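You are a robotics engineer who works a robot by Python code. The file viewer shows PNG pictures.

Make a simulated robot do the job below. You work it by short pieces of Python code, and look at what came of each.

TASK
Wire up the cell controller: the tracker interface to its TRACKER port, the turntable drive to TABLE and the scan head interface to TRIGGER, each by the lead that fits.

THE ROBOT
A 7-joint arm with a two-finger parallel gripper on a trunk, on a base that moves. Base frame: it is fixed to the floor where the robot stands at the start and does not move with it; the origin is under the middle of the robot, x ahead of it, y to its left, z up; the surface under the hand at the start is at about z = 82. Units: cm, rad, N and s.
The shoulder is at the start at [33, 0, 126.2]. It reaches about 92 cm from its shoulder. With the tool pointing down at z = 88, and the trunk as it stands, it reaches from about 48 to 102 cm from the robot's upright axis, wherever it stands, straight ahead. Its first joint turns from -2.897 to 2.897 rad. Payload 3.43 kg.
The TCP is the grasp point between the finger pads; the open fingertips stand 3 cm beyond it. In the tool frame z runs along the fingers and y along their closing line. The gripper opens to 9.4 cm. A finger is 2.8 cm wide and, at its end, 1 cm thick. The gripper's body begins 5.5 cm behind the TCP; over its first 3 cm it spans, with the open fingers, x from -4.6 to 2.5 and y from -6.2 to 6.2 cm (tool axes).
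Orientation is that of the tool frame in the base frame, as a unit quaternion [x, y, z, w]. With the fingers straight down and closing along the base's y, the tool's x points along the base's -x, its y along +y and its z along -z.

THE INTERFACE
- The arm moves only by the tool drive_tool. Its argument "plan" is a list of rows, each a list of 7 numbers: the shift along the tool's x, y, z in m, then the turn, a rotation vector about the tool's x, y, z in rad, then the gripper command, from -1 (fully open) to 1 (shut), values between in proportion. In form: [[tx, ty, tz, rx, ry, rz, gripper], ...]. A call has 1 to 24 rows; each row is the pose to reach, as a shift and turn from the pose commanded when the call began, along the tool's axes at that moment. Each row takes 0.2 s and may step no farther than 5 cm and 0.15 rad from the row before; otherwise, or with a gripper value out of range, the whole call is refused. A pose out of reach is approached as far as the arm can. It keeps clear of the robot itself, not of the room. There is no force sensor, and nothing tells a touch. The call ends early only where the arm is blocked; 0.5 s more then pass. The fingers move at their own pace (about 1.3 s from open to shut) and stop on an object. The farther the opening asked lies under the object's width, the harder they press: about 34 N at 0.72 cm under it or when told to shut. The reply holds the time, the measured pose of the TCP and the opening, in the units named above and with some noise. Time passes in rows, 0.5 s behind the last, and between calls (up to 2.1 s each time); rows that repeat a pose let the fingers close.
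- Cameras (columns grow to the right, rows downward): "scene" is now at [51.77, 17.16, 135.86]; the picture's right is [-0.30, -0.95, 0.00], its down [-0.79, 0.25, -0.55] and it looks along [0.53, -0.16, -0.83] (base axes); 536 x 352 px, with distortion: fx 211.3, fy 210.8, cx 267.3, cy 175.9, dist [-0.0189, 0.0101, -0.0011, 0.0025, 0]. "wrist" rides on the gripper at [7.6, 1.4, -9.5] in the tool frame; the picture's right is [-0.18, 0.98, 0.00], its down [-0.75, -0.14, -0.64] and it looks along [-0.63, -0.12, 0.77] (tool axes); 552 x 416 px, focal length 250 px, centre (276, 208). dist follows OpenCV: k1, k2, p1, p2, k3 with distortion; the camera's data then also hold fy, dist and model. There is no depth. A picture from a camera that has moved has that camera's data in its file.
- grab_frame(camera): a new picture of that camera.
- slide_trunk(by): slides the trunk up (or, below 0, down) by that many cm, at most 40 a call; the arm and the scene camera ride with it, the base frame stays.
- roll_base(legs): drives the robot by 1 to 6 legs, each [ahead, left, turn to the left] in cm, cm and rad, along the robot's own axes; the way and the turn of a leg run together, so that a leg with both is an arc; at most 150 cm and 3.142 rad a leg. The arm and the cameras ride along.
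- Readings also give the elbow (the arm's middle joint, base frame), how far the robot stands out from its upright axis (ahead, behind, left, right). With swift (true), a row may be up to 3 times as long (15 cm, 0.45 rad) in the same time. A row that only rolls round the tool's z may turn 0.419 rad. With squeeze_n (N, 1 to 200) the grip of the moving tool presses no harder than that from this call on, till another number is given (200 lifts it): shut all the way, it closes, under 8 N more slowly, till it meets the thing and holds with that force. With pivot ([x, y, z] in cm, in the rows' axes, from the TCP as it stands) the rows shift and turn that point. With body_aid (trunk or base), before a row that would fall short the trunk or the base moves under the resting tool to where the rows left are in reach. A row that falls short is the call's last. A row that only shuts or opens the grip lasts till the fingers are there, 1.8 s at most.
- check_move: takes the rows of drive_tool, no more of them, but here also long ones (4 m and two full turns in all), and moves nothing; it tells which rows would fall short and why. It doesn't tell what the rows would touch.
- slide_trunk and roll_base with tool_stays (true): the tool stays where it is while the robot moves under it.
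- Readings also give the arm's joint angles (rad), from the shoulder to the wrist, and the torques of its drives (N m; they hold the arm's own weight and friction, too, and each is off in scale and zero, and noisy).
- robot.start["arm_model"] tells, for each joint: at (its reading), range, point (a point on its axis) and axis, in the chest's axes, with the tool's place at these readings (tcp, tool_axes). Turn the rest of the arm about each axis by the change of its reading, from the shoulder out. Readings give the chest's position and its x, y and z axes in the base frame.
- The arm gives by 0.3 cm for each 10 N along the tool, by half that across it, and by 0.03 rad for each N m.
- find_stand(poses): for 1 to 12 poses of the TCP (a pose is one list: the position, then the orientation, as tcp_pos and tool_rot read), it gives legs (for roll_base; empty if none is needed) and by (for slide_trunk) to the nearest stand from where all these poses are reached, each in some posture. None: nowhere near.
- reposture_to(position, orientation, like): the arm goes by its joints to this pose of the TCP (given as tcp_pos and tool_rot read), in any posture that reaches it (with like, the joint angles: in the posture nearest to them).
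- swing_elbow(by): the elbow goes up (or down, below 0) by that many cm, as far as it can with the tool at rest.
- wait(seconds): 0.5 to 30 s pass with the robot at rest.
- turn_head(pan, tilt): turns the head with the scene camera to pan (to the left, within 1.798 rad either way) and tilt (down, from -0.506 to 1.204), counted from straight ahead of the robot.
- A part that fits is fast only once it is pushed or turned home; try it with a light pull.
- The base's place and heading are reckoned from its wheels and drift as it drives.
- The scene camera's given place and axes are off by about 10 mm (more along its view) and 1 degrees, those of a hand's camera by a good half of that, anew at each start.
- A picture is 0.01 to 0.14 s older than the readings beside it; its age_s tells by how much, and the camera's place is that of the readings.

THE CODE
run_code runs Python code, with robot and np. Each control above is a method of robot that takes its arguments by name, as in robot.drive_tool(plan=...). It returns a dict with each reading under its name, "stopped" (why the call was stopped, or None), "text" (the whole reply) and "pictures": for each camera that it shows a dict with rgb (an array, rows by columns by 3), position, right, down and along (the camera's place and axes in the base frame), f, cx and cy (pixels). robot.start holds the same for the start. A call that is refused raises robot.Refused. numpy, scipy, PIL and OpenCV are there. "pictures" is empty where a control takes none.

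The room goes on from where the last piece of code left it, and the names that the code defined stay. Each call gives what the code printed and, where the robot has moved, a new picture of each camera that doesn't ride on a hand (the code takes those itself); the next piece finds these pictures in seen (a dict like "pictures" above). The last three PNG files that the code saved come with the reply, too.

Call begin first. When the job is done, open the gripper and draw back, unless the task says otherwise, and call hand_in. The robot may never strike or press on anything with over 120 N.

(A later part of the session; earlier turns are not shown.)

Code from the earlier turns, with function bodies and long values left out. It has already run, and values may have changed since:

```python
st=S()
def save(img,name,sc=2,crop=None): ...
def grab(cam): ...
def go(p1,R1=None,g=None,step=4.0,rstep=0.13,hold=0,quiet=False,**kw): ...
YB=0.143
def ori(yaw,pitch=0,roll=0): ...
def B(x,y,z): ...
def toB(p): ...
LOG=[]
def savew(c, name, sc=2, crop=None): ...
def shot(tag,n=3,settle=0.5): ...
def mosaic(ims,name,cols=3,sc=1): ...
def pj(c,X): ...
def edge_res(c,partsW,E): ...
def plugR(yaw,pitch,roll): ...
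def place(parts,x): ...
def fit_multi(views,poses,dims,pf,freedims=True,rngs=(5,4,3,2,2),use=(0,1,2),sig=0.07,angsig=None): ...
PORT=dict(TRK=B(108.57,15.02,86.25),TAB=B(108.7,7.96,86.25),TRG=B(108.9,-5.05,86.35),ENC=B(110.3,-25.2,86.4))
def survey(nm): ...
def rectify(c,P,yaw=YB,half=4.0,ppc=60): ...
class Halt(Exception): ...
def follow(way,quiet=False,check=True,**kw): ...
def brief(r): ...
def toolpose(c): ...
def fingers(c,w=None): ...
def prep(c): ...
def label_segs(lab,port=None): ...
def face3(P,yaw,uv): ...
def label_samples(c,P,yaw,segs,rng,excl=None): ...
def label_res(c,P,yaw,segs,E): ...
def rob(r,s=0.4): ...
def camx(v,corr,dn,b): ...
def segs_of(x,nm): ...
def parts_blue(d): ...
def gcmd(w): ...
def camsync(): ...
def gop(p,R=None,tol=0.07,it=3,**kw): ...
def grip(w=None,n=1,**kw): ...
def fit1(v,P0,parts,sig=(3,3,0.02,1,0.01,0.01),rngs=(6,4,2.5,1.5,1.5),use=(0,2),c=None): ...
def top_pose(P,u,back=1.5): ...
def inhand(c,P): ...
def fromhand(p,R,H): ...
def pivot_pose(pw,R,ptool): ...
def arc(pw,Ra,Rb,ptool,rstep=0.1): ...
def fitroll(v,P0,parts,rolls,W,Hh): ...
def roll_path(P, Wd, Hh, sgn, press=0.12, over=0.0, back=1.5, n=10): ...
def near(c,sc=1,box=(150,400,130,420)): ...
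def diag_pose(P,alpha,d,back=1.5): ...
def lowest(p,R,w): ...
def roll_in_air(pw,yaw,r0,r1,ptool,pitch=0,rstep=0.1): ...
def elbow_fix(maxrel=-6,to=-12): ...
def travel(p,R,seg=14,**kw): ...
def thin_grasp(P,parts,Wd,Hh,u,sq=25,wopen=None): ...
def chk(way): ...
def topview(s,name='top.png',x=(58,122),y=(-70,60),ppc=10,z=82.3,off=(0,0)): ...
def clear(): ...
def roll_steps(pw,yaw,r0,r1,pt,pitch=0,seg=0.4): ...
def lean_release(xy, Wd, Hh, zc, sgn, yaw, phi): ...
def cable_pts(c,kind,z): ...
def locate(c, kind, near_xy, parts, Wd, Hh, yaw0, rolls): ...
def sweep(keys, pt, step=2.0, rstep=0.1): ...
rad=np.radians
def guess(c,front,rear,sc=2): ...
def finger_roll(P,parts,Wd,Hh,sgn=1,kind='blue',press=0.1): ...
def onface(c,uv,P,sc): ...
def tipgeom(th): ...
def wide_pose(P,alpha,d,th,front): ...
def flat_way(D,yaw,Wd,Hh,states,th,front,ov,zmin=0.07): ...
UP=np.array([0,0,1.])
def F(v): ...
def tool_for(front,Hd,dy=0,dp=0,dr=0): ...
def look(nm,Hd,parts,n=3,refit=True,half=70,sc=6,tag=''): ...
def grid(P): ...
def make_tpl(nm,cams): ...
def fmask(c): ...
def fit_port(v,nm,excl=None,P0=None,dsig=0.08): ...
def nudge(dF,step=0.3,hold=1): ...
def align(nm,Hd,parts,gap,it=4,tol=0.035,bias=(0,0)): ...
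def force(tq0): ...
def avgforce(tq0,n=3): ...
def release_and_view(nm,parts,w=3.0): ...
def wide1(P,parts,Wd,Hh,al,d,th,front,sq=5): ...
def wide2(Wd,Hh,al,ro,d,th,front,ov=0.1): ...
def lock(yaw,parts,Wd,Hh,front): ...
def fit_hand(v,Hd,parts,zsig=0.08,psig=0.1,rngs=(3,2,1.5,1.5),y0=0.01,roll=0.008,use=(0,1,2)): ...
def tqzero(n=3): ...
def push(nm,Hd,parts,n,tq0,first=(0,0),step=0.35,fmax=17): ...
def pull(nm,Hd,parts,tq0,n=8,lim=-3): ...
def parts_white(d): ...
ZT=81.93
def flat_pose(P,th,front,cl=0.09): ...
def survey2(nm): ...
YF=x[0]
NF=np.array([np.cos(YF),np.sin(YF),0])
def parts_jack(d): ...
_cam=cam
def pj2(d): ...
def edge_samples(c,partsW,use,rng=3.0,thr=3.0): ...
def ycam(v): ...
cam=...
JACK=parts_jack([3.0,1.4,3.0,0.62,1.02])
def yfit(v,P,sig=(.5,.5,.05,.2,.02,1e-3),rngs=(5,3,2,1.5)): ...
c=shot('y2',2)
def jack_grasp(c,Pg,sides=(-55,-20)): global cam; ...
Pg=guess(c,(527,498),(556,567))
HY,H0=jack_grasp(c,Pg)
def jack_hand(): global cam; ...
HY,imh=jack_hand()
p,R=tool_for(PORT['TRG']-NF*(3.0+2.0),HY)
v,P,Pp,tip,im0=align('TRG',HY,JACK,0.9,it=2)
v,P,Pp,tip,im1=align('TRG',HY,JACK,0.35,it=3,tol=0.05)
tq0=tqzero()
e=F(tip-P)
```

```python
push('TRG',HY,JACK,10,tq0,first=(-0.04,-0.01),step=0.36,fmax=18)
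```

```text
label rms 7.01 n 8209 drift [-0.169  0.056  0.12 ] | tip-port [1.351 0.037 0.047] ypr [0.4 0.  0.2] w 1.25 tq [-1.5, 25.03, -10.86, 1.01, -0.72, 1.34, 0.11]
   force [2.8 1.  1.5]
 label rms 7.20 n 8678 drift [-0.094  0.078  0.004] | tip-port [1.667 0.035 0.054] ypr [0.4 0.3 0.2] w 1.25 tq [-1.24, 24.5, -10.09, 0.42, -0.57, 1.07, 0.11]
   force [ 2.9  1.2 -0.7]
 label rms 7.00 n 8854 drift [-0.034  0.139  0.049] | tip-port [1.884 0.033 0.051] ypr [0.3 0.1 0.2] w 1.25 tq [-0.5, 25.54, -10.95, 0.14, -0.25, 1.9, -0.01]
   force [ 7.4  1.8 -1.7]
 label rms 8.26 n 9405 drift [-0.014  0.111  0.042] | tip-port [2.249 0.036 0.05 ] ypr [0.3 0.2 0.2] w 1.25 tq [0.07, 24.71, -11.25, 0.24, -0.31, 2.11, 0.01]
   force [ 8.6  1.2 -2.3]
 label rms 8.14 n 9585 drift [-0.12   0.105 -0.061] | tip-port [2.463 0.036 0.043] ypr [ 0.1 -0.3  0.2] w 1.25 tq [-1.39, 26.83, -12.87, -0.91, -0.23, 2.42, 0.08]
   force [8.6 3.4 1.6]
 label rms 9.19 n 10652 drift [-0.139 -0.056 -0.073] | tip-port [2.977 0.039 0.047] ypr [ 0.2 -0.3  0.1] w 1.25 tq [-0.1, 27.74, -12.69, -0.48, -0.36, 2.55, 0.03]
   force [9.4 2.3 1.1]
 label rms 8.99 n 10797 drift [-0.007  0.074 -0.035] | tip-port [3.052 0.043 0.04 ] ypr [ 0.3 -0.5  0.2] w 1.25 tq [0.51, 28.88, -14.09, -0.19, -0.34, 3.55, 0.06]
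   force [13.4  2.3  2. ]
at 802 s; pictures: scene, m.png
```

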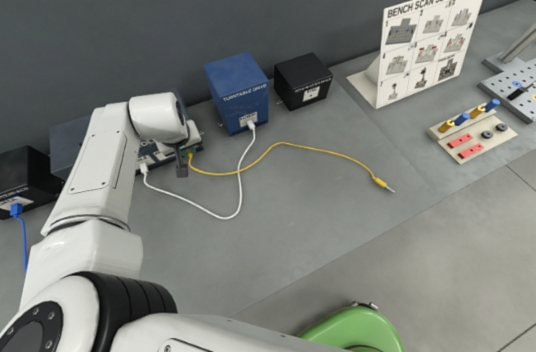

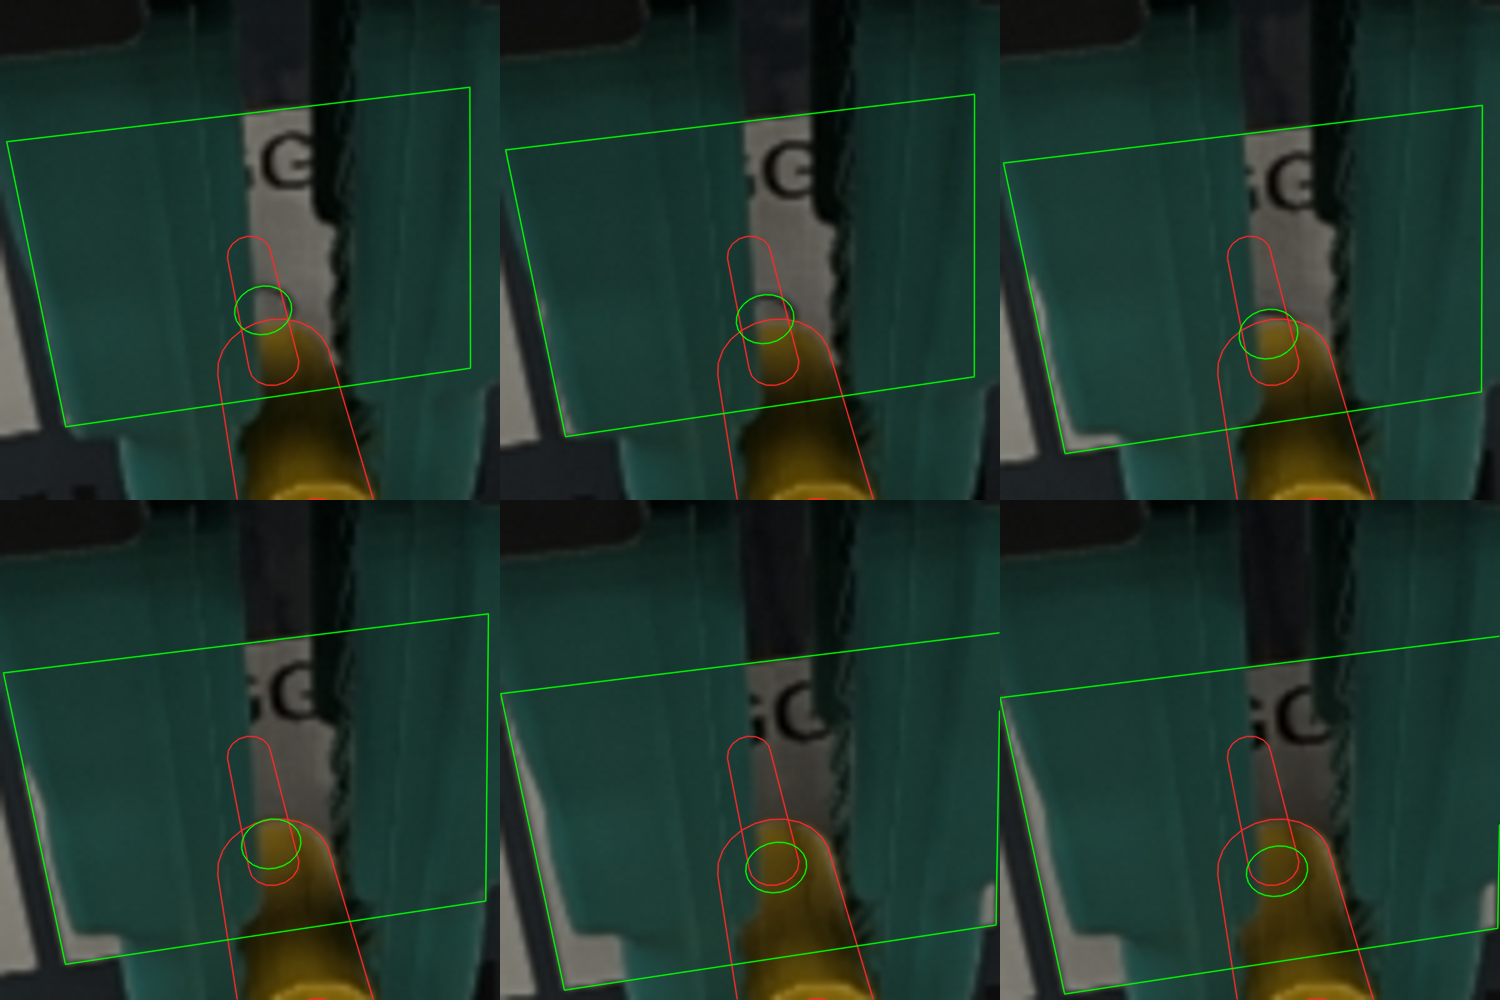

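```python
import inspect
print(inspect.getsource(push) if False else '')
push('TRG',HY,JACK,1,tq0,step=0.25)
nudge([-0.5,0,0])
pull('TRG',HY,JACK,tq0,lim=-2.5)
```

```text
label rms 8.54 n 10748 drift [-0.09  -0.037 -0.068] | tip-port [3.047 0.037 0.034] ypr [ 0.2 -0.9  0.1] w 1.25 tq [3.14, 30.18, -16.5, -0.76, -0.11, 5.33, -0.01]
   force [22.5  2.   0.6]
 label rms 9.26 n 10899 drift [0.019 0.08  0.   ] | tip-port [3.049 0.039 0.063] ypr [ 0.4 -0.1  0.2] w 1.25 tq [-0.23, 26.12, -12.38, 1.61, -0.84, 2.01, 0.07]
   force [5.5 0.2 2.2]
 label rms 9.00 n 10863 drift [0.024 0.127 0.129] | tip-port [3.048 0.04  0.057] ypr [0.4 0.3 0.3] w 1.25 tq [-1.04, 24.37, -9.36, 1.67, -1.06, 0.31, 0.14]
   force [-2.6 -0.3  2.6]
at 808 s; pictures: scene, m.png
```

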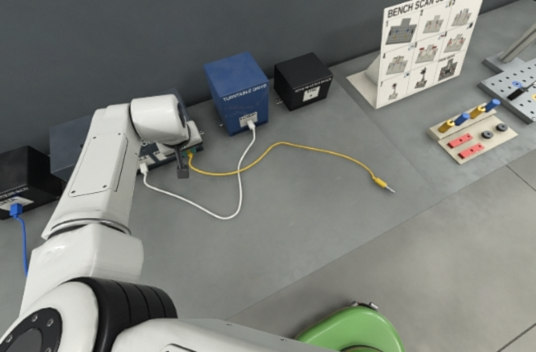

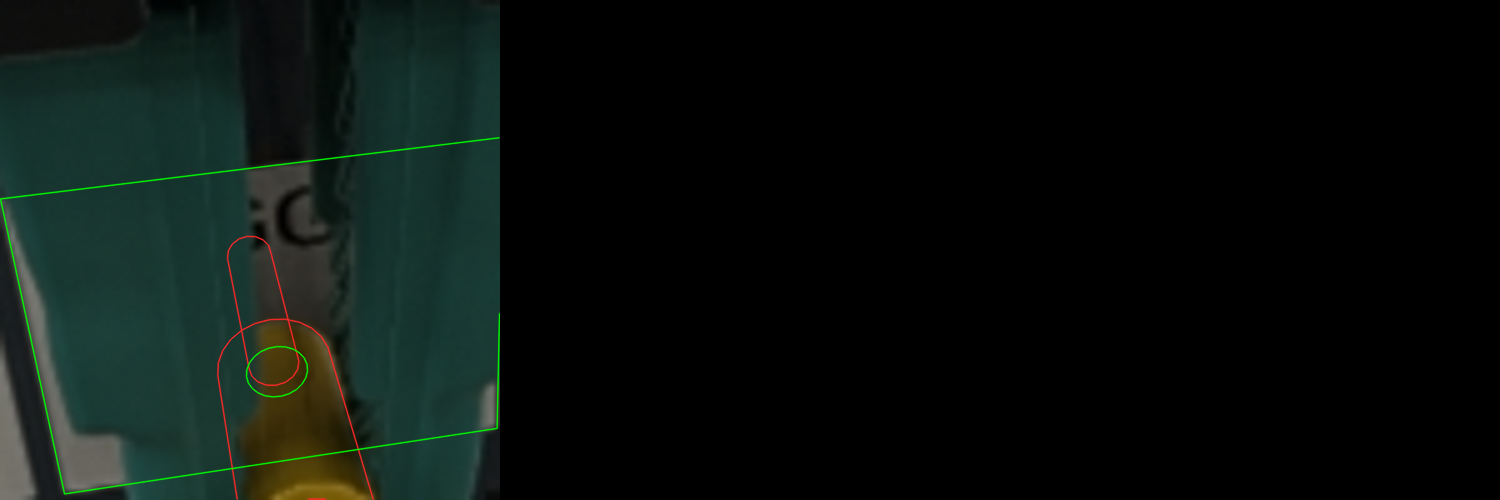

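```python
nudge([0.25,0,0])
print(avgforce(tq0))
v=release_and_view('TRG',JACK)
```

```text
[ 3.1 -0.4  1.5]
width 2.91
width 6.94
fit rms 0.34 n 54 B [108.609  -5.308  86.354] ypr [ 0.191 -1.58   0.886]
body front - port [-0.065 -0.014  0.007]
at 816 s; pictures: scene, m.png
```

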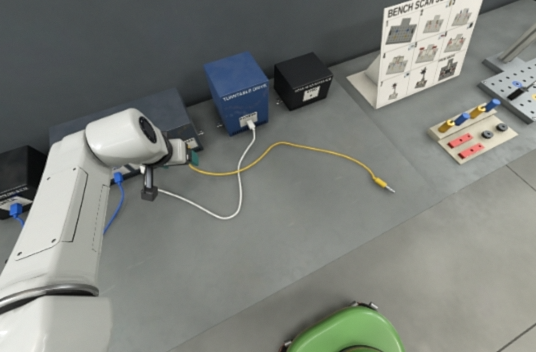

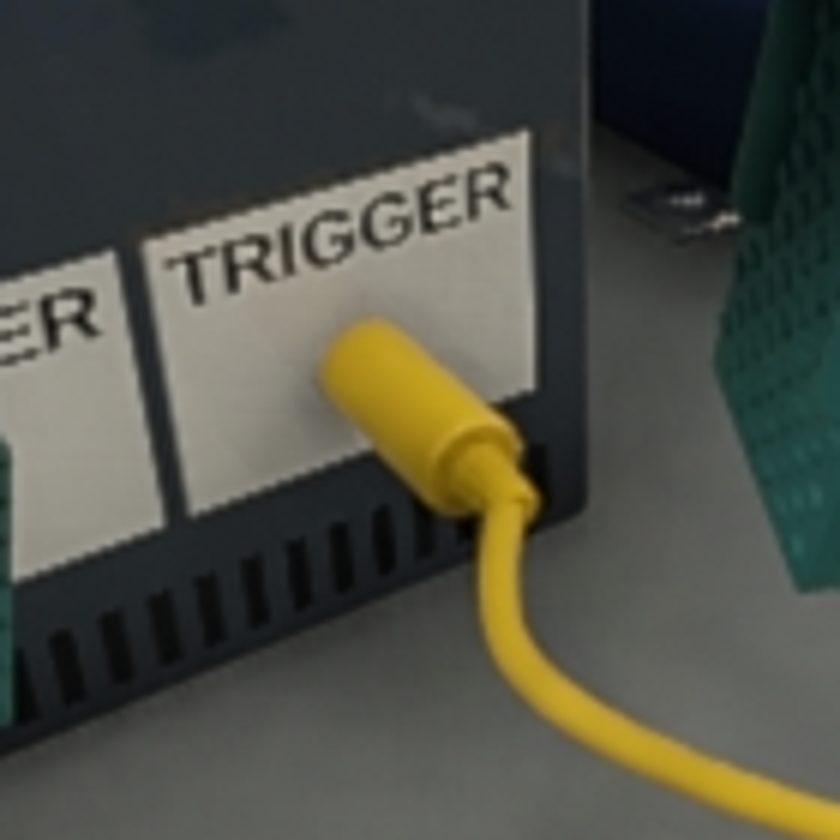

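```python
c=grab('scene'); topview(c)
print(toB(st.p), st.last.get('joints'), st.last.keys())
```

```text
[101.697  -2.54   91.368] None dict_keys(['stopped', 'text', 't', 'tcp_pos', 'tool_rot', 'width', 'joint angles', 'joint torques', 'elbow', 'trunk travel left (down, up)', 'robot x, y, heading', 'stands out', 'chest position', 'chest axes', 'head pan, tilt', 'pictures'])
at 816 s; pictures: top.png
```

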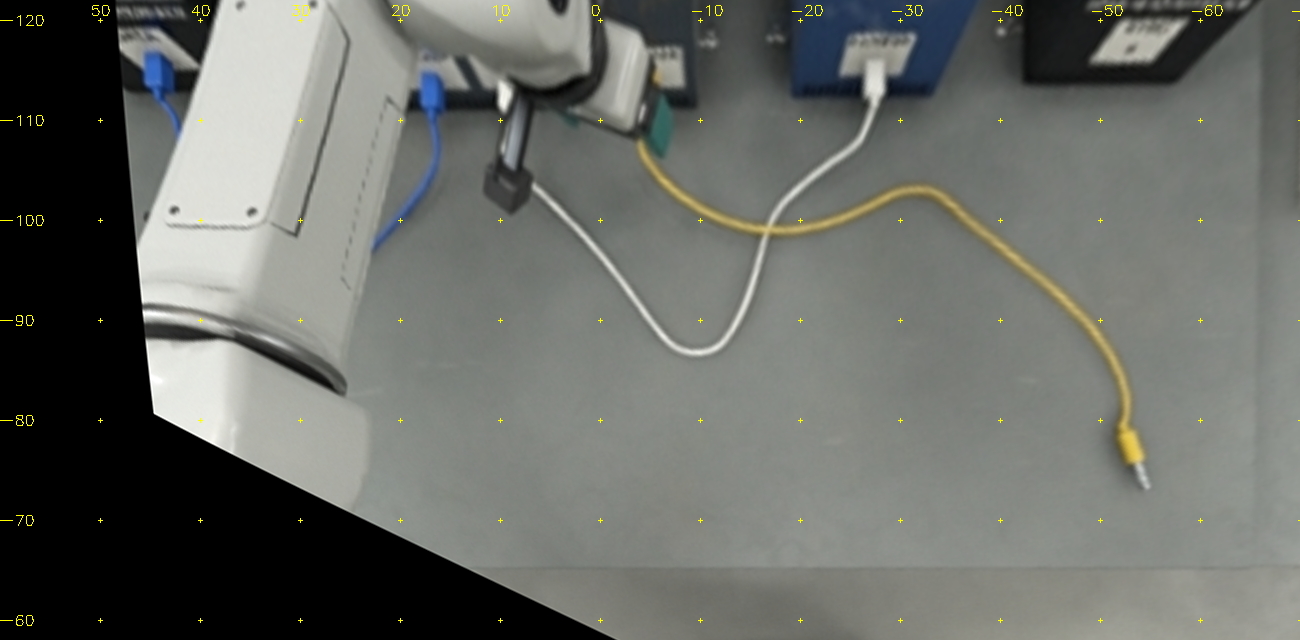

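```python
print(st.last['joint angles'], toB(st.last['elbow']), st.last['chest position'])
go(st.p-NF*5+[0,0,6],st.R,quiet=True)
travel(B(88,-28,100),ori(YF-rad(80),0.1),g=gcmd(4))
print(st.last['joint angles'], toB(st.last['elbow']))
```

```text
[-1.304, 1.264, 1.719, 1.333, -1.398, -1.023, 0.288] [ 63.064   4.913 118.02 ] [53.81, -20.55, 129.74]
elbow [ 61.   5. 116.] chest z 129.69
t 820.7 B [ 88.213 -28.614 100.36 ] err [ 0.213 -0.614  0.36 ] rerr [ 0.006 -0.002  0.005] w 3.99 | j [-1.082, 1.251, 1.599, 2.019, -1.307, -1.595, 0.452] elb [ 70.   2. 118.]
[-1.082, 1.251, 1.599, 2.019, -1.307, -1.595, 0.452] [ 70.13    1.501 117.98 ]
at 821 s; pictures: scene
```

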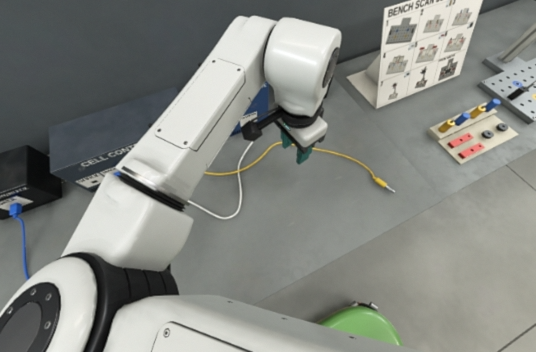

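```python
travel(B(76,-52,91),ori(YF-rad(163),0.1),g=gcmd(4))
c=shot('y',3); savew(c,'w.png',2)
```

```text
t 824.6 B [ 76.439 -52.358  90.79 ] err [ 0.439 -0.358 -0.21 ] rerr [ 0.003 -0.001  0.005] w 3.99 | j [-0.368, 1.159, 1.801, 1.927, -1.197, -1.484, 1.213] elb [ 83. -19. 114.]
at 825 s; pictures: scene, w.png
```

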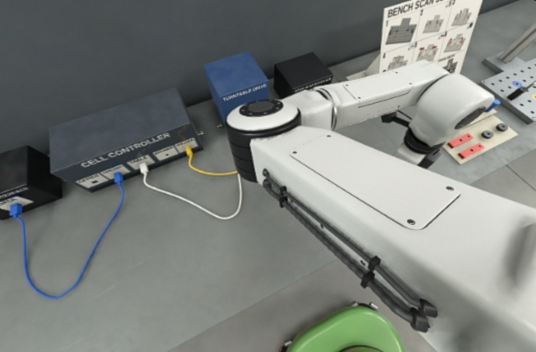

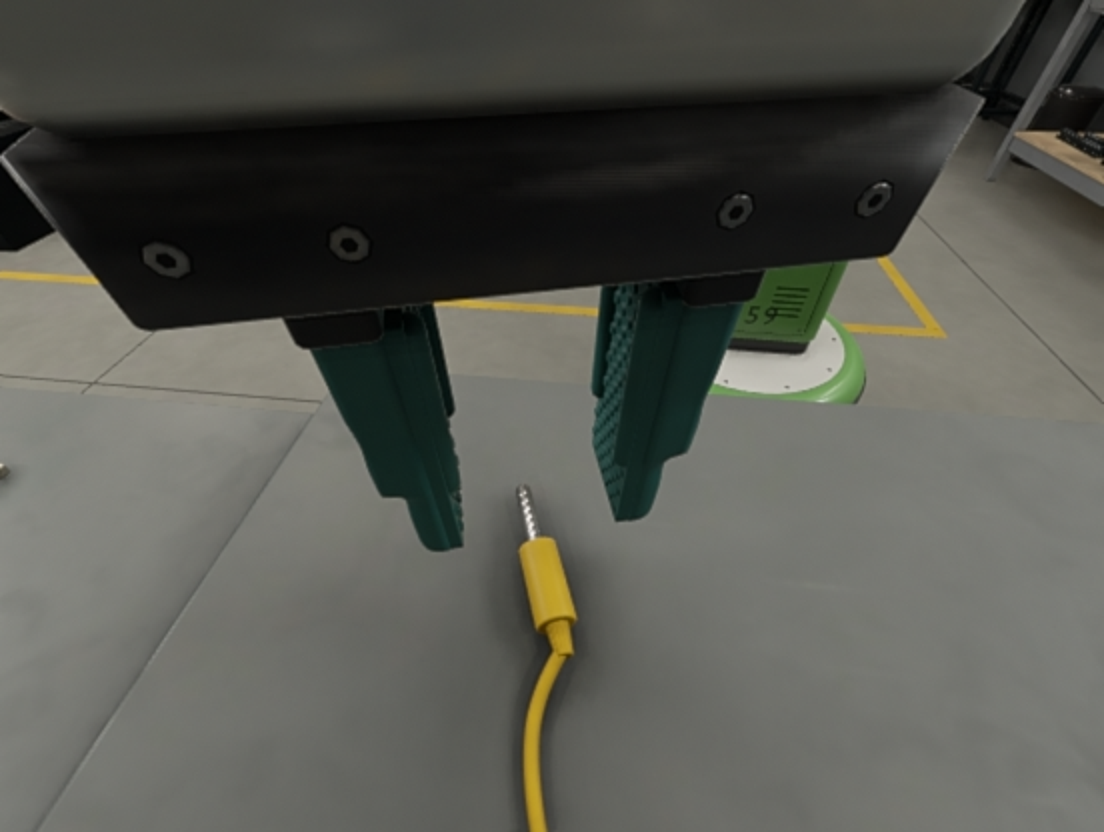

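```python
Pg=guess(c,(537,541),(556,620)); print(toB(Pg[:3]),np.degrees(Pg[3]-YB))
HY1=HY
HY,H0=jack_grasp(c,Pg,sides=(55,20))
HY,imh=jack_hand()
print(HY[0],np.degrees(HY[1].as_euler('ZYX'))); print(HY1[0],np.degrees(HY1[1].as_euler('ZYX')), st.last['width'])
mosaic([imh],'h.png',1,1.0)
```

```text
[ 74.908 -52.748  82.78 ] -159.1459251486169
fit rms 0.29 n 83 B [ 75.037 -52.735  82.612] ypr [-158.681   -0.016    0.   ]
rms 0.2137163078989623 273 dims [3.   1.4  1.02]
  B [ 75.03  -52.764  82.465] ypr [-158.646    0.029   -0.   ]
at [ 77.507 -51.695  86.978] err [-0.056  0.079 -0.05 ] rerr [-0.001  0.     0.001] w 2.45 j [-0.48, 1.047, 1.827, 1.737, -1.36, -1.384, 1.461] elb [ 80. -17. 111.]
width 2.45
fit rms 0.21 n 72 B [ 74.83  -52.737  82.573] ypr [-158.561    0.117   -0.   ]
at [ 77.286 -51.728  85.297] err [-0.076  0.015 -0.031] rerr [ 0.001  0.    -0.001] w 2.47 j [-0.483, 1.026, 1.848, 1.716, -1.337, -1.367, 1.475] elb [ 79. -17. 110.]
fit rms 0.21 n 71 B [ 74.993 -52.761  82.528] ypr [-158.659    0.124   -0.001]
[-1.437  0.126  3.43 ] [-179.935  -19.868 -179.973]
width 1.24
hand fit rms 0.23 n 48 [-1.478  0.018  3.431] [20.048 -0.004] sd [0.033 0.008 0.046 0.01  0.01 ]
fit rms 0.26 n 72 B [ 75.078 -52.733  82.603] ypr [-158.743    0.144   -0.001]
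[-1.379  0.132  3.329] [-179.846  -19.848  179.996]
hand fit rms 0.27 n 48 [-1.413  0.029  3.323] [20.035 -0.013] sd [0.016 0.006 0.022 0.005 0.01 ]
[-1.413  0.029  3.323] [180.    -20.035 179.987]
[-1.397  0.033  3.39 ] [180.    -19.64  179.991] 1.24
at 839 s; pictures: scene, m.png, h.png
```

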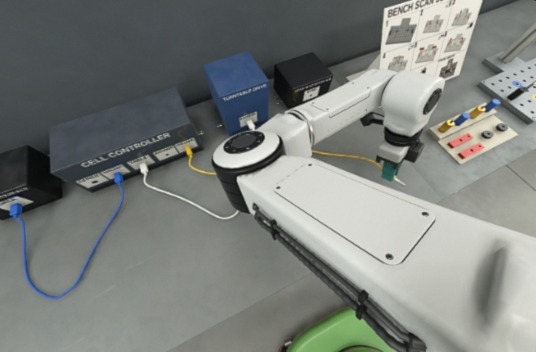

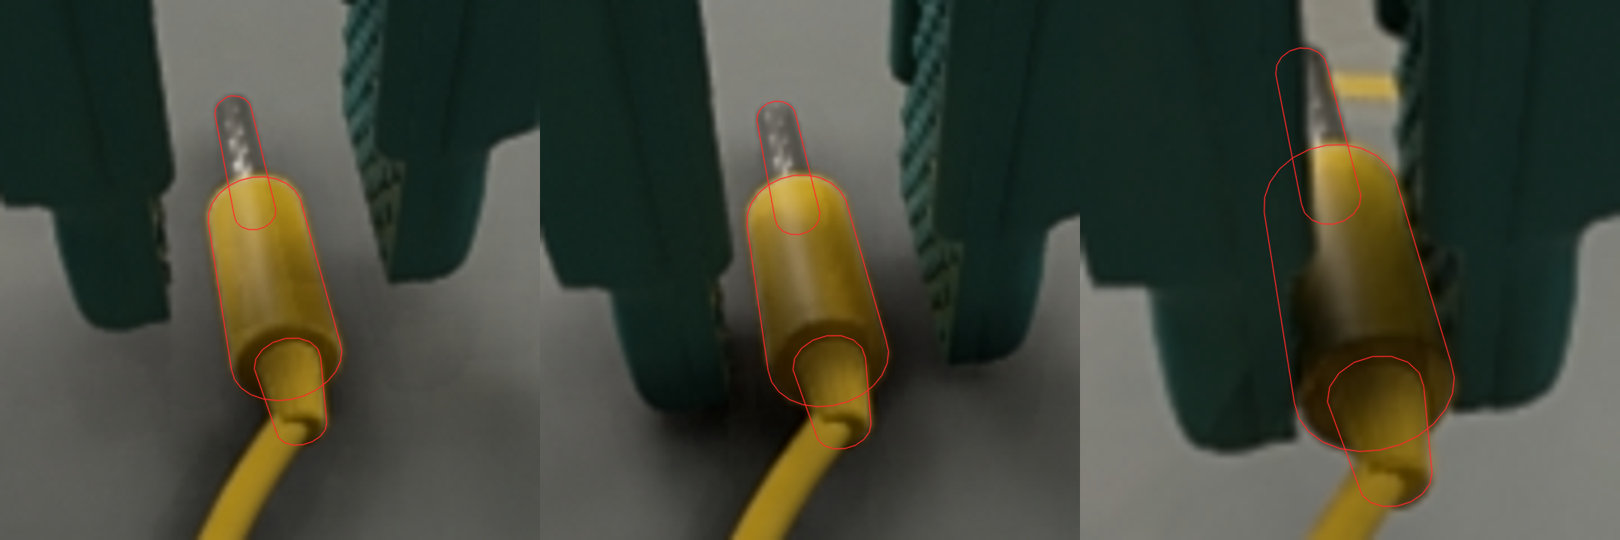

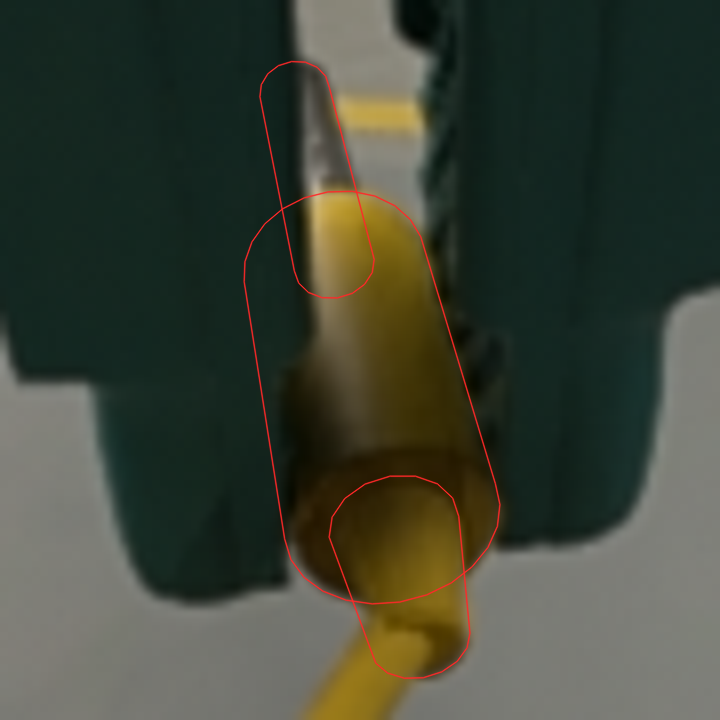

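```python
travel(B(84,-47,92),ori(YF-rad(90),rad(20)),step=3)
p,R=tool_for(PORT['SYN']-NF*14+[0,0,1.5],HY); print(toB(p))
travel(p,R,step=3)
c=shot('y',3); savew(c,'w.png',2)
```

```text
t 842.3 B [ 83.68  -46.763  92.15 ] err [-0.32   0.237  0.15 ] rerr [-0.004  0.009  0.   ] w 1.24 | j [-0.82, 0.974, 1.707, 1.976, -1.114, -1.365, 0.398] elb [ 74.  -9. 109.]
[ 94.875 -48.637  90.527]
t 846.6 B [ 94.566 -48.482  90.3  ] err [-0.309  0.155 -0.227] rerr [-0.009  0.002  0.005] w 1.24 | j [-0.517, 0.742, 1.337, 1.815, -0.466, -1.723, -0.997] elb [ 75. -19. 103.]
at 847 s; pictures: scene, w.png
```

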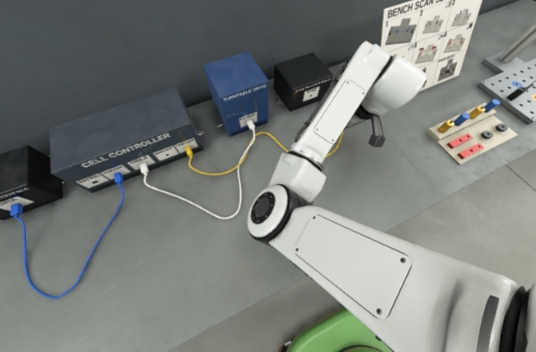

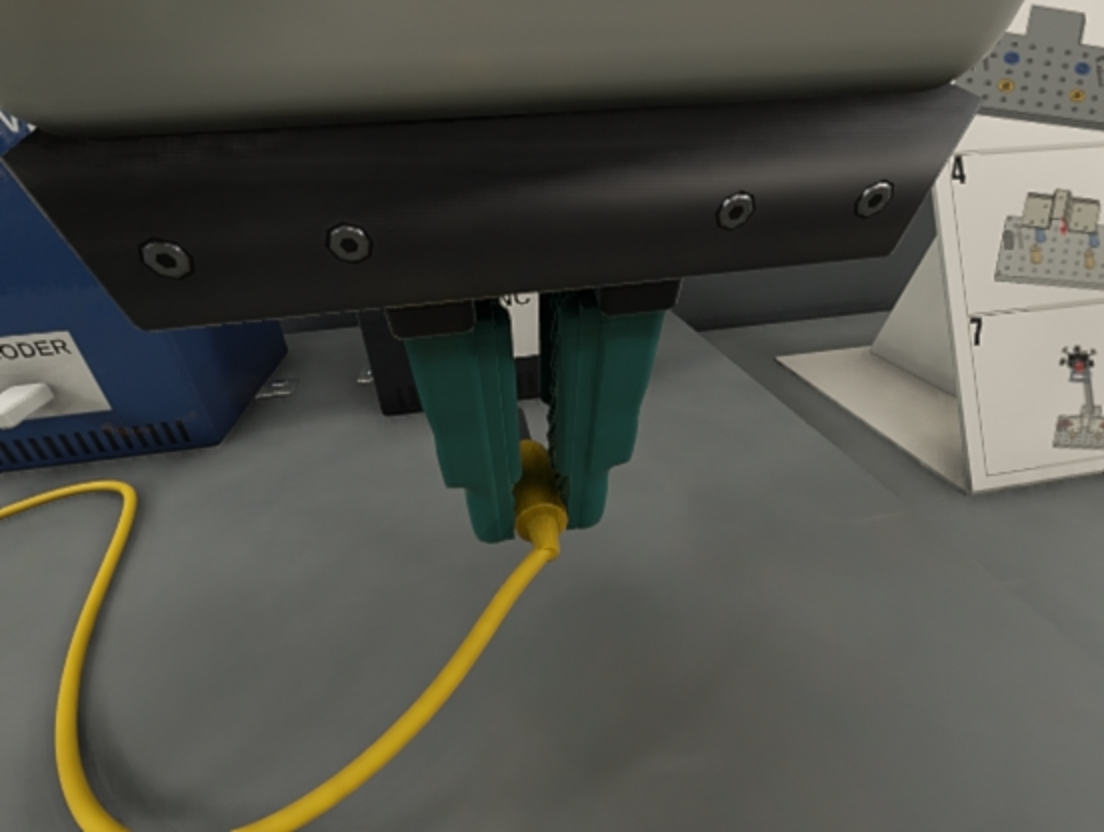

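```python
p,R=tool_for(PORT['SYN']-NF*5,HY)
gop(p,R,step=2)
c=shot('y',3); savew(c,'w.png',2)
```

```text
at [103.619 -48.505  89.124] err [-0.255  0.011  0.097] rerr [ 0.003 -0.007 -0.002] w 1.24 j [-0.372, 0.836, 1.203, 1.478, -0.508, -1.548, -0.864] elb [ 78. -21. 106.]
at 851 s; pictures: scene, w.png
```

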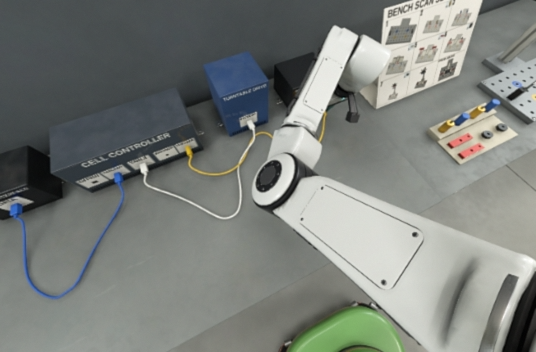

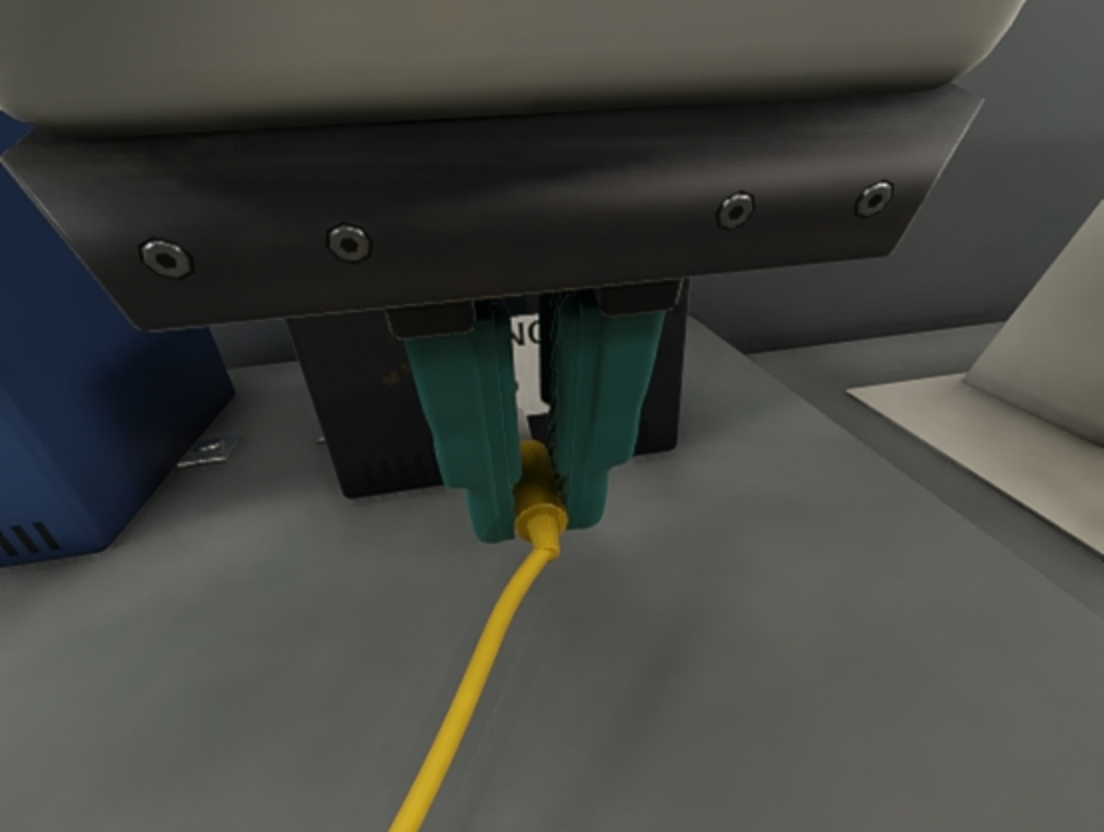

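```python
v,P,Pp,tip,im0=look('SYN',HY,JACK,half=70,sc=5,n=3)
mosaic([im0],'m.png',1,1.0)
```

```text
label rms 14.70 n 3622 drift [0.154 0.012 0.008] | tip-port [-2.363  0.01   0.149] ypr [-0.1  0.5  0.2] w 1.24 tq [-0.97, 21.04, -7.15, 5.54, -0.59, 0.35, 0.14]
at 851 s; pictures: scene, m.png
```

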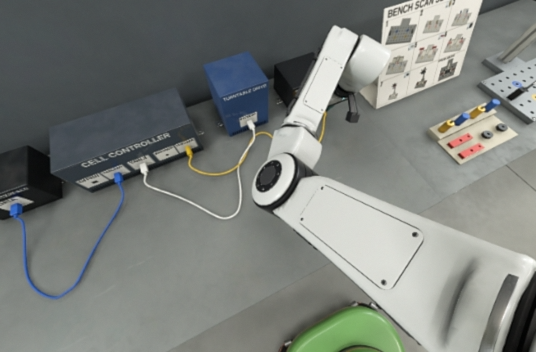

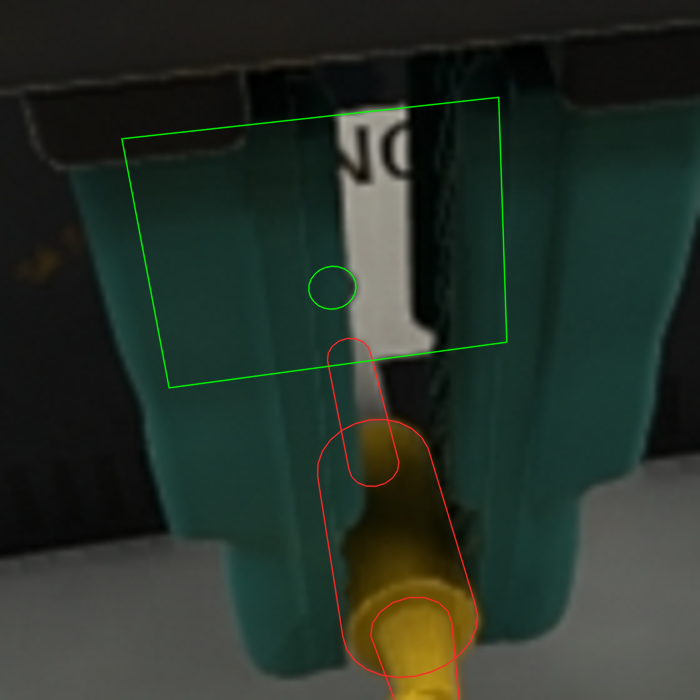

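```python
v,P,Pp,tip,im1=align('SYN',HY,JACK,0.9,it=2)
v,P,Pp,tip,im2=align('SYN',HY,JACK,0.35,it=3,tol=0.05)
v,P,Pp,tip,im3=look('SYN',HY,JACK,half=70,sc=6,n=3)
mosaic([im3],'m.png',1,1.0)
```

```text
label rms 14.78 n 3633 drift [0.129 0.016 0.024] | tip-port [-2.339  0.005  0.131] ypr [-0.1  0.5  0.2] w 1.24 tq [-1.19, 21.02, -6.89, 4.7, -0.64, 0.38, 0.18]
 label rms 3.98 n 4431 drift [-0.012  0.033  0.108] | tip-port [-0.862 -0.071 -0.068] ypr [-0.1  0.5  0.1] w 1.25 tq [-1.2, 20.52, -7.38, 5.42, -0.6, 0.4, 0.15]
 label rms 3.78 n 4404 drift [-0.005  0.035  0.111] | tip-port [-0.871 -0.074 -0.073] ypr [-0.1  0.5  0.1] w 1.25 tq [-1.44, 21.37, -7.04, 5.05, -0.7, 0.45, 0.22]
 label rms 3.79 n 4664 drift [-0.037 -0.046  0.171] | tip-port [-0.299  0.064 -0.032] ypr [-0.1  0.5  0.2] w 1.25 tq [-1.17, 22.09, -7.2, 5.22, -0.66, 0.44, 0.17]
 label rms 4.07 n 4922 drift [ 0.009  0.07  -0.018] | tip-port [-0.345 -0.029 -0.069] ypr [-0.1  0.5  0.2] w 1.25 tq [-1.33, 21.84, -7.02, 5.45, -0.57, 0.49, 0.04]
 label rms 4.05 n 4879 drift [ 0.008  0.071 -0.009] | tip-port [-0.344 -0.031 -0.068] ypr [-0.1  0.5  0.2] w 1.25 tq [-1.08, 22.03, -7.11, 4.88, -0.62, 0.39, 0.13]
at 857 s; pictures: scene, m.png
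```

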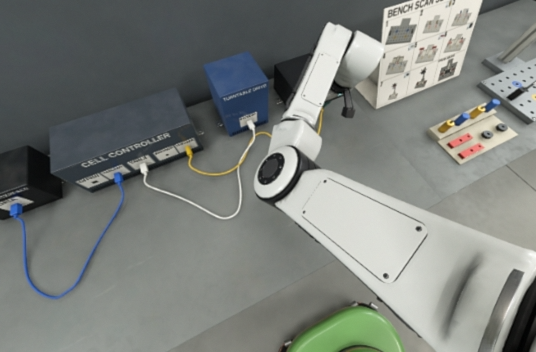

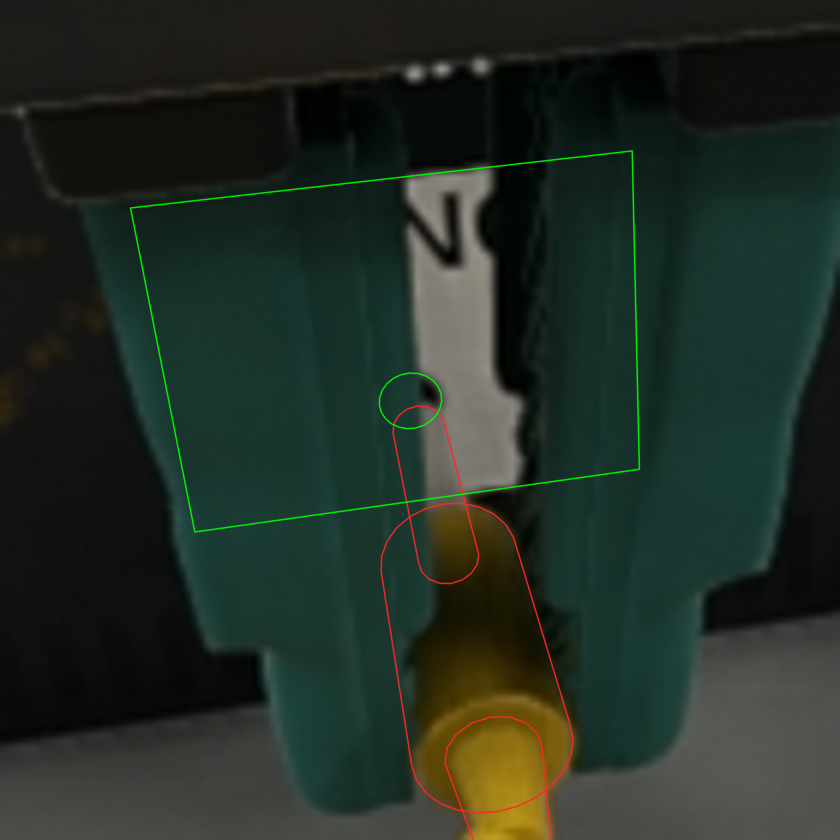

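```python
tq0=tqzero()
push('SYN',HY,JACK,4,tq0,first=(0.03,0.08),step=0.3,fmax=12)
```

```text
label rms 3.92 n 4917 drift [-0.018 -0.022 -0.078] | tip-port [-0.114  0.105  0.101] ypr [-0.1  0.4  0.2] w 1.25 tq [-1.59, 21.7, -7.23, 5.26, -0.64, 0.43, 0.17]
   force [0.1 0.  0.1]
 label rms 3.56 n 5240 drift [ 0.022 -0.06  -0.006] | tip-port [0.159 0.119 0.096] ypr [-0.3  0.5  0.2] w 1.25 tq [-1.33, 22.11, -7.14, 5.31, -0.64, 0.49, 0.11]
   force [ 0.3 -0.2  0.1]
 label rms 3.61 n 5875 drift [ 0.027 -0.064 -0.029] | tip-port [0.611 0.033 0.023] ypr [ 0.2  0.2 -0. ] w 1.25 tq [-2.6, 23.36, -8.33, 5.7, -0.29, 0.38, 0.1]
   force [0.3 1.7 3.2]
 label rms 3.51 n 6417 drift [ 0.119 -0.125  0.055] | tip-port [ 0.909  0.051 -0.003] ypr [ 0.2  0.4 -0. ] w 1.25 tq [-2.64, 21.34, -6.9, 4.52, -0.37, 0.12, 0.12]
   force [ 0.3  1.6 -1.2]
at 864 s; pictures: scene, m.png
```

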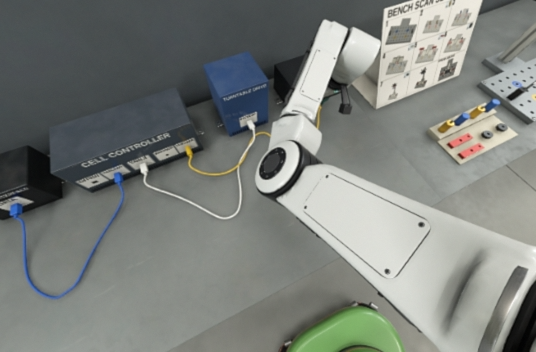

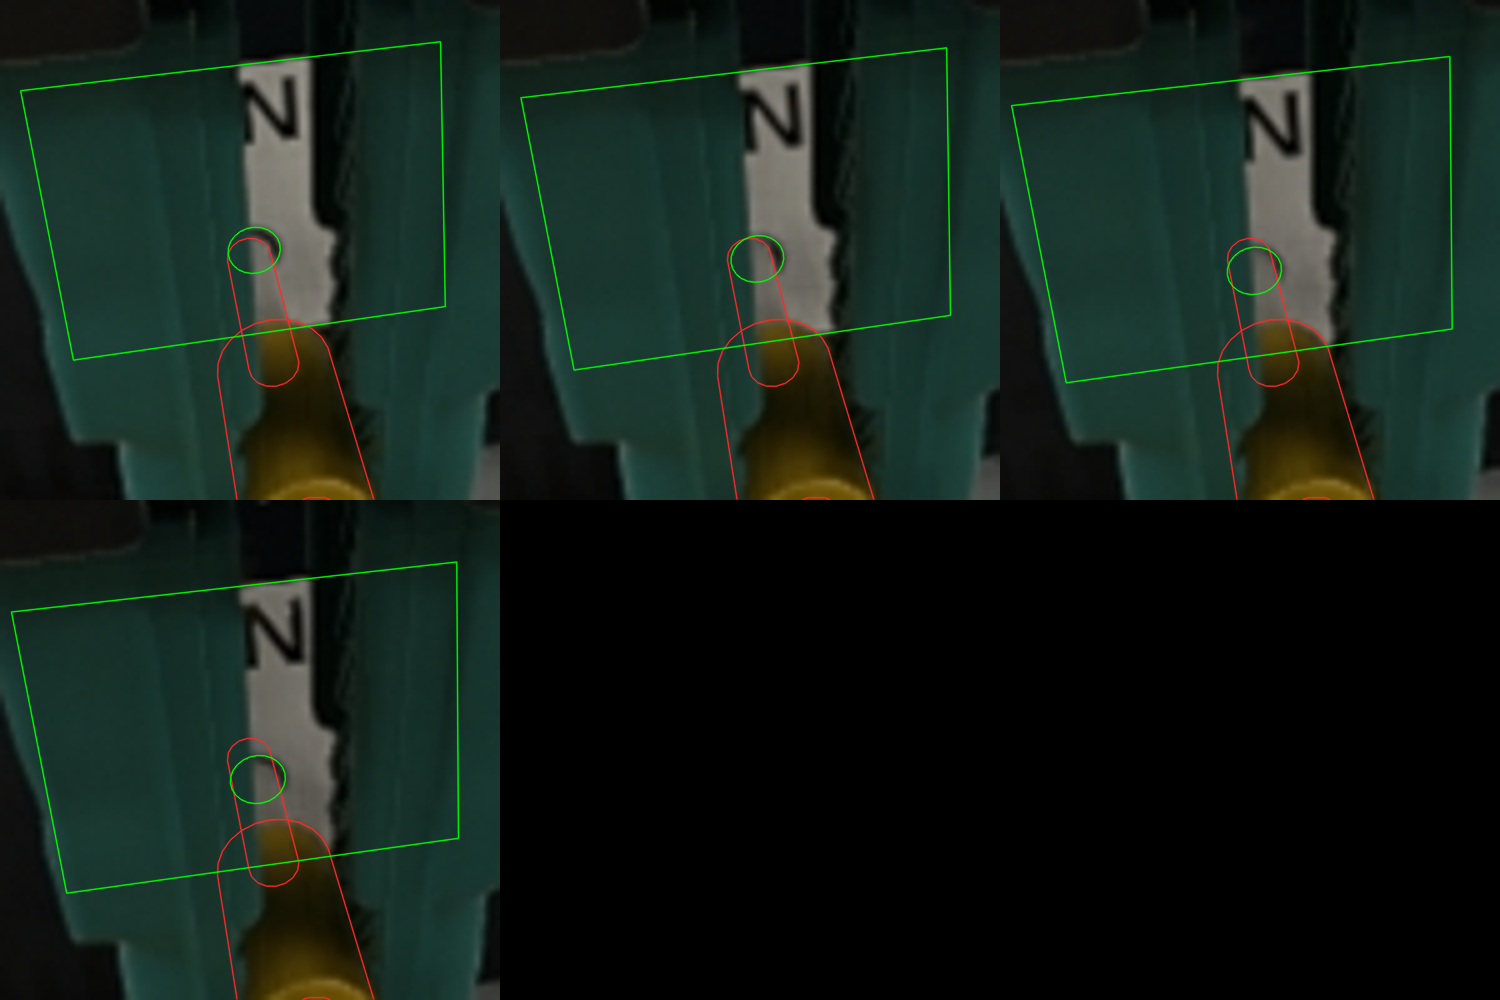

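```python
push('SYN',HY,JACK,10,tq0,first=(-0.05,0),step=0.36,fmax=18)
```

```text
label rms 3.53 n 6623 drift [ 0.109 -0.06   0.025] | tip-port [1.075 0.034 0.008] ypr [0.3 0.3 0. ] w 1.25 tq [-2.08, 23.41, -7.89, 4.45, -0.18, 0.62, 0.09]
   force [ 2.3  0.6 -0.1]
 label rms 3.65 n 7072 drift [0.116 0.014 0.01 ] | tip-port [1.396 0.037 0.027] ypr [0.3 0.2 0.2] w 1.25 tq [-1.73, 23.5, -7.58, 3.99, -0.16, 0.78, 0.15]
   force [ 3.2 -0.1 -1.6]
 label rms 3.34 n 7386 drift [ 0.027 -0.031  0.127] | tip-port [1.698 0.045 0.06 ] ypr [0.5 0.2 0.3] w 1.25 tq [-1.4, 23.75, -7.74, 4.45, -0.02, 1.16, 0.18]
   force [ 4.7 -1.1 -1.6]
 label rms 3.64 n 7651 drift [0.032 0.003 0.017] | tip-port [1.854 0.036 0.031] ypr [ 0.4 -0.3  0.2] w 1.25 tq [-3.2, 26.57, -8.78, 4.13, 0.62, 1.9, 0.21]
   force [ 8.9 -0.7 -0.6]
 label rms 4.06 n 8518 drift [-0.098  0.095  0.137] | tip-port [ 2.483  0.037 -0.013] ypr [ 0.5 -0.3  0.3] w 1.25 tq [-2.37, 27.62, -9.07, 4.66, 0.58, 2.15, 0.17]
   force [ 9.3 -1.6  0.6]
 label rms 4.77 n 9249 drift [-0.028 -0.032  0.06 ] | tip-port [ 2.731  0.029 -0.016] ypr [ 0.2 -0.3  0.1] w 1.25 tq [-3.44, 27.73, -9.07, 4.32, 0.76, 1.91, 0.11]
   force [ 9.1 -0.1  0.8]
 label rms 5.84 n 9869 drift [-0.11   0.085  0.059] | tip-port [ 3.085  0.037 -0.018] ypr [ 0.4 -0.4  0.3] w 1.25 tq [-2.59, 27.47, -9.2, 4.77, 0.67, 1.98, 0.09]
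   force [ 8.8 -0.8  1.1]
 label rms 5.15 n 9938 drift [-0.048  0.02  -0.018] | tip-port [ 3.082  0.029 -0.029] ypr [ 0.4 -0.8  0.5] w 1.25 tq [-2.49, 31.32, -10.85, 4.22, 1.59, 4.35, 0.13]
   force [19.8 -5.2 -1.1]
at 876 s; pictures: scene, m.png
```

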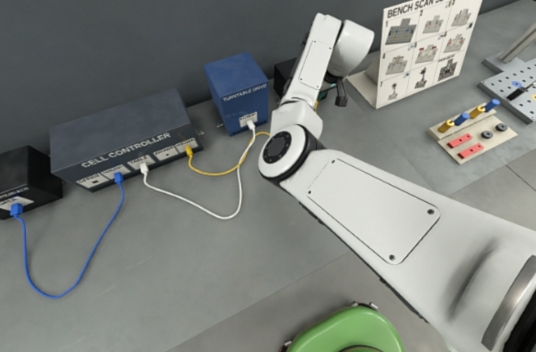

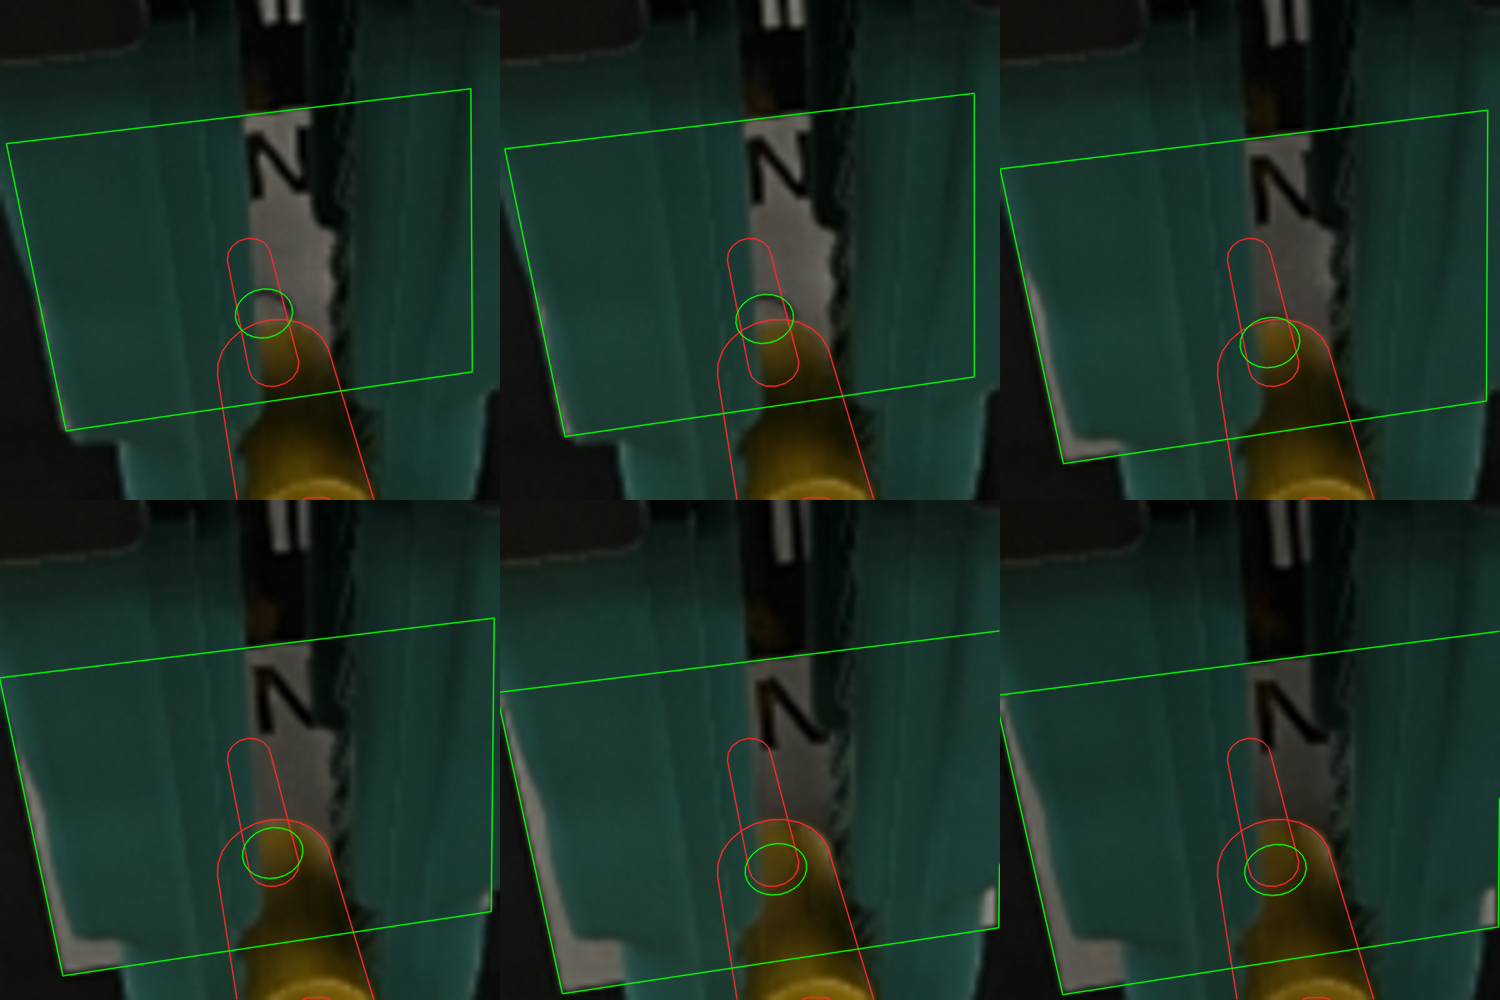

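```python
nudge([-0.4,0,0])
pull('SYN',HY,JACK,tq0,lim=-2.2)
```

```text
label rms 5.45 n 9759 drift [-0.158  0.053  0.028] | tip-port [ 3.077  0.027 -0.012] ypr [ 0.2 -0.2  0.2] w 1.25 tq [-2.73, 25.15, -7.79, 3.57, 0.38, 1.41, 0.1]
   force [ 6.6 -0.4 -1.5]
 label rms 5.63 n 9782 drift [-0.16   0.052  0.039] | tip-port [ 3.08   0.029 -0.012] ypr [ 0.3 -0.1  0.2] w 1.25 tq [-2.26, 24.81, -7.52, 4.79, -0.23, 0.92, 0.08]
   force [3.2 0.1 1. ]
 label rms 5.07 n 10079 drift [-0.045  0.08   0.15 ] | tip-port [3.075 0.031 0.003] ypr [0.2 0.4 0.1] w 1.25 tq [-1.81, 22.85, -6.88, 5.3, -0.99, -0.48, 0.08]
   force [-5.   2.5  2.3]
at 882 s; pictures: scene
```

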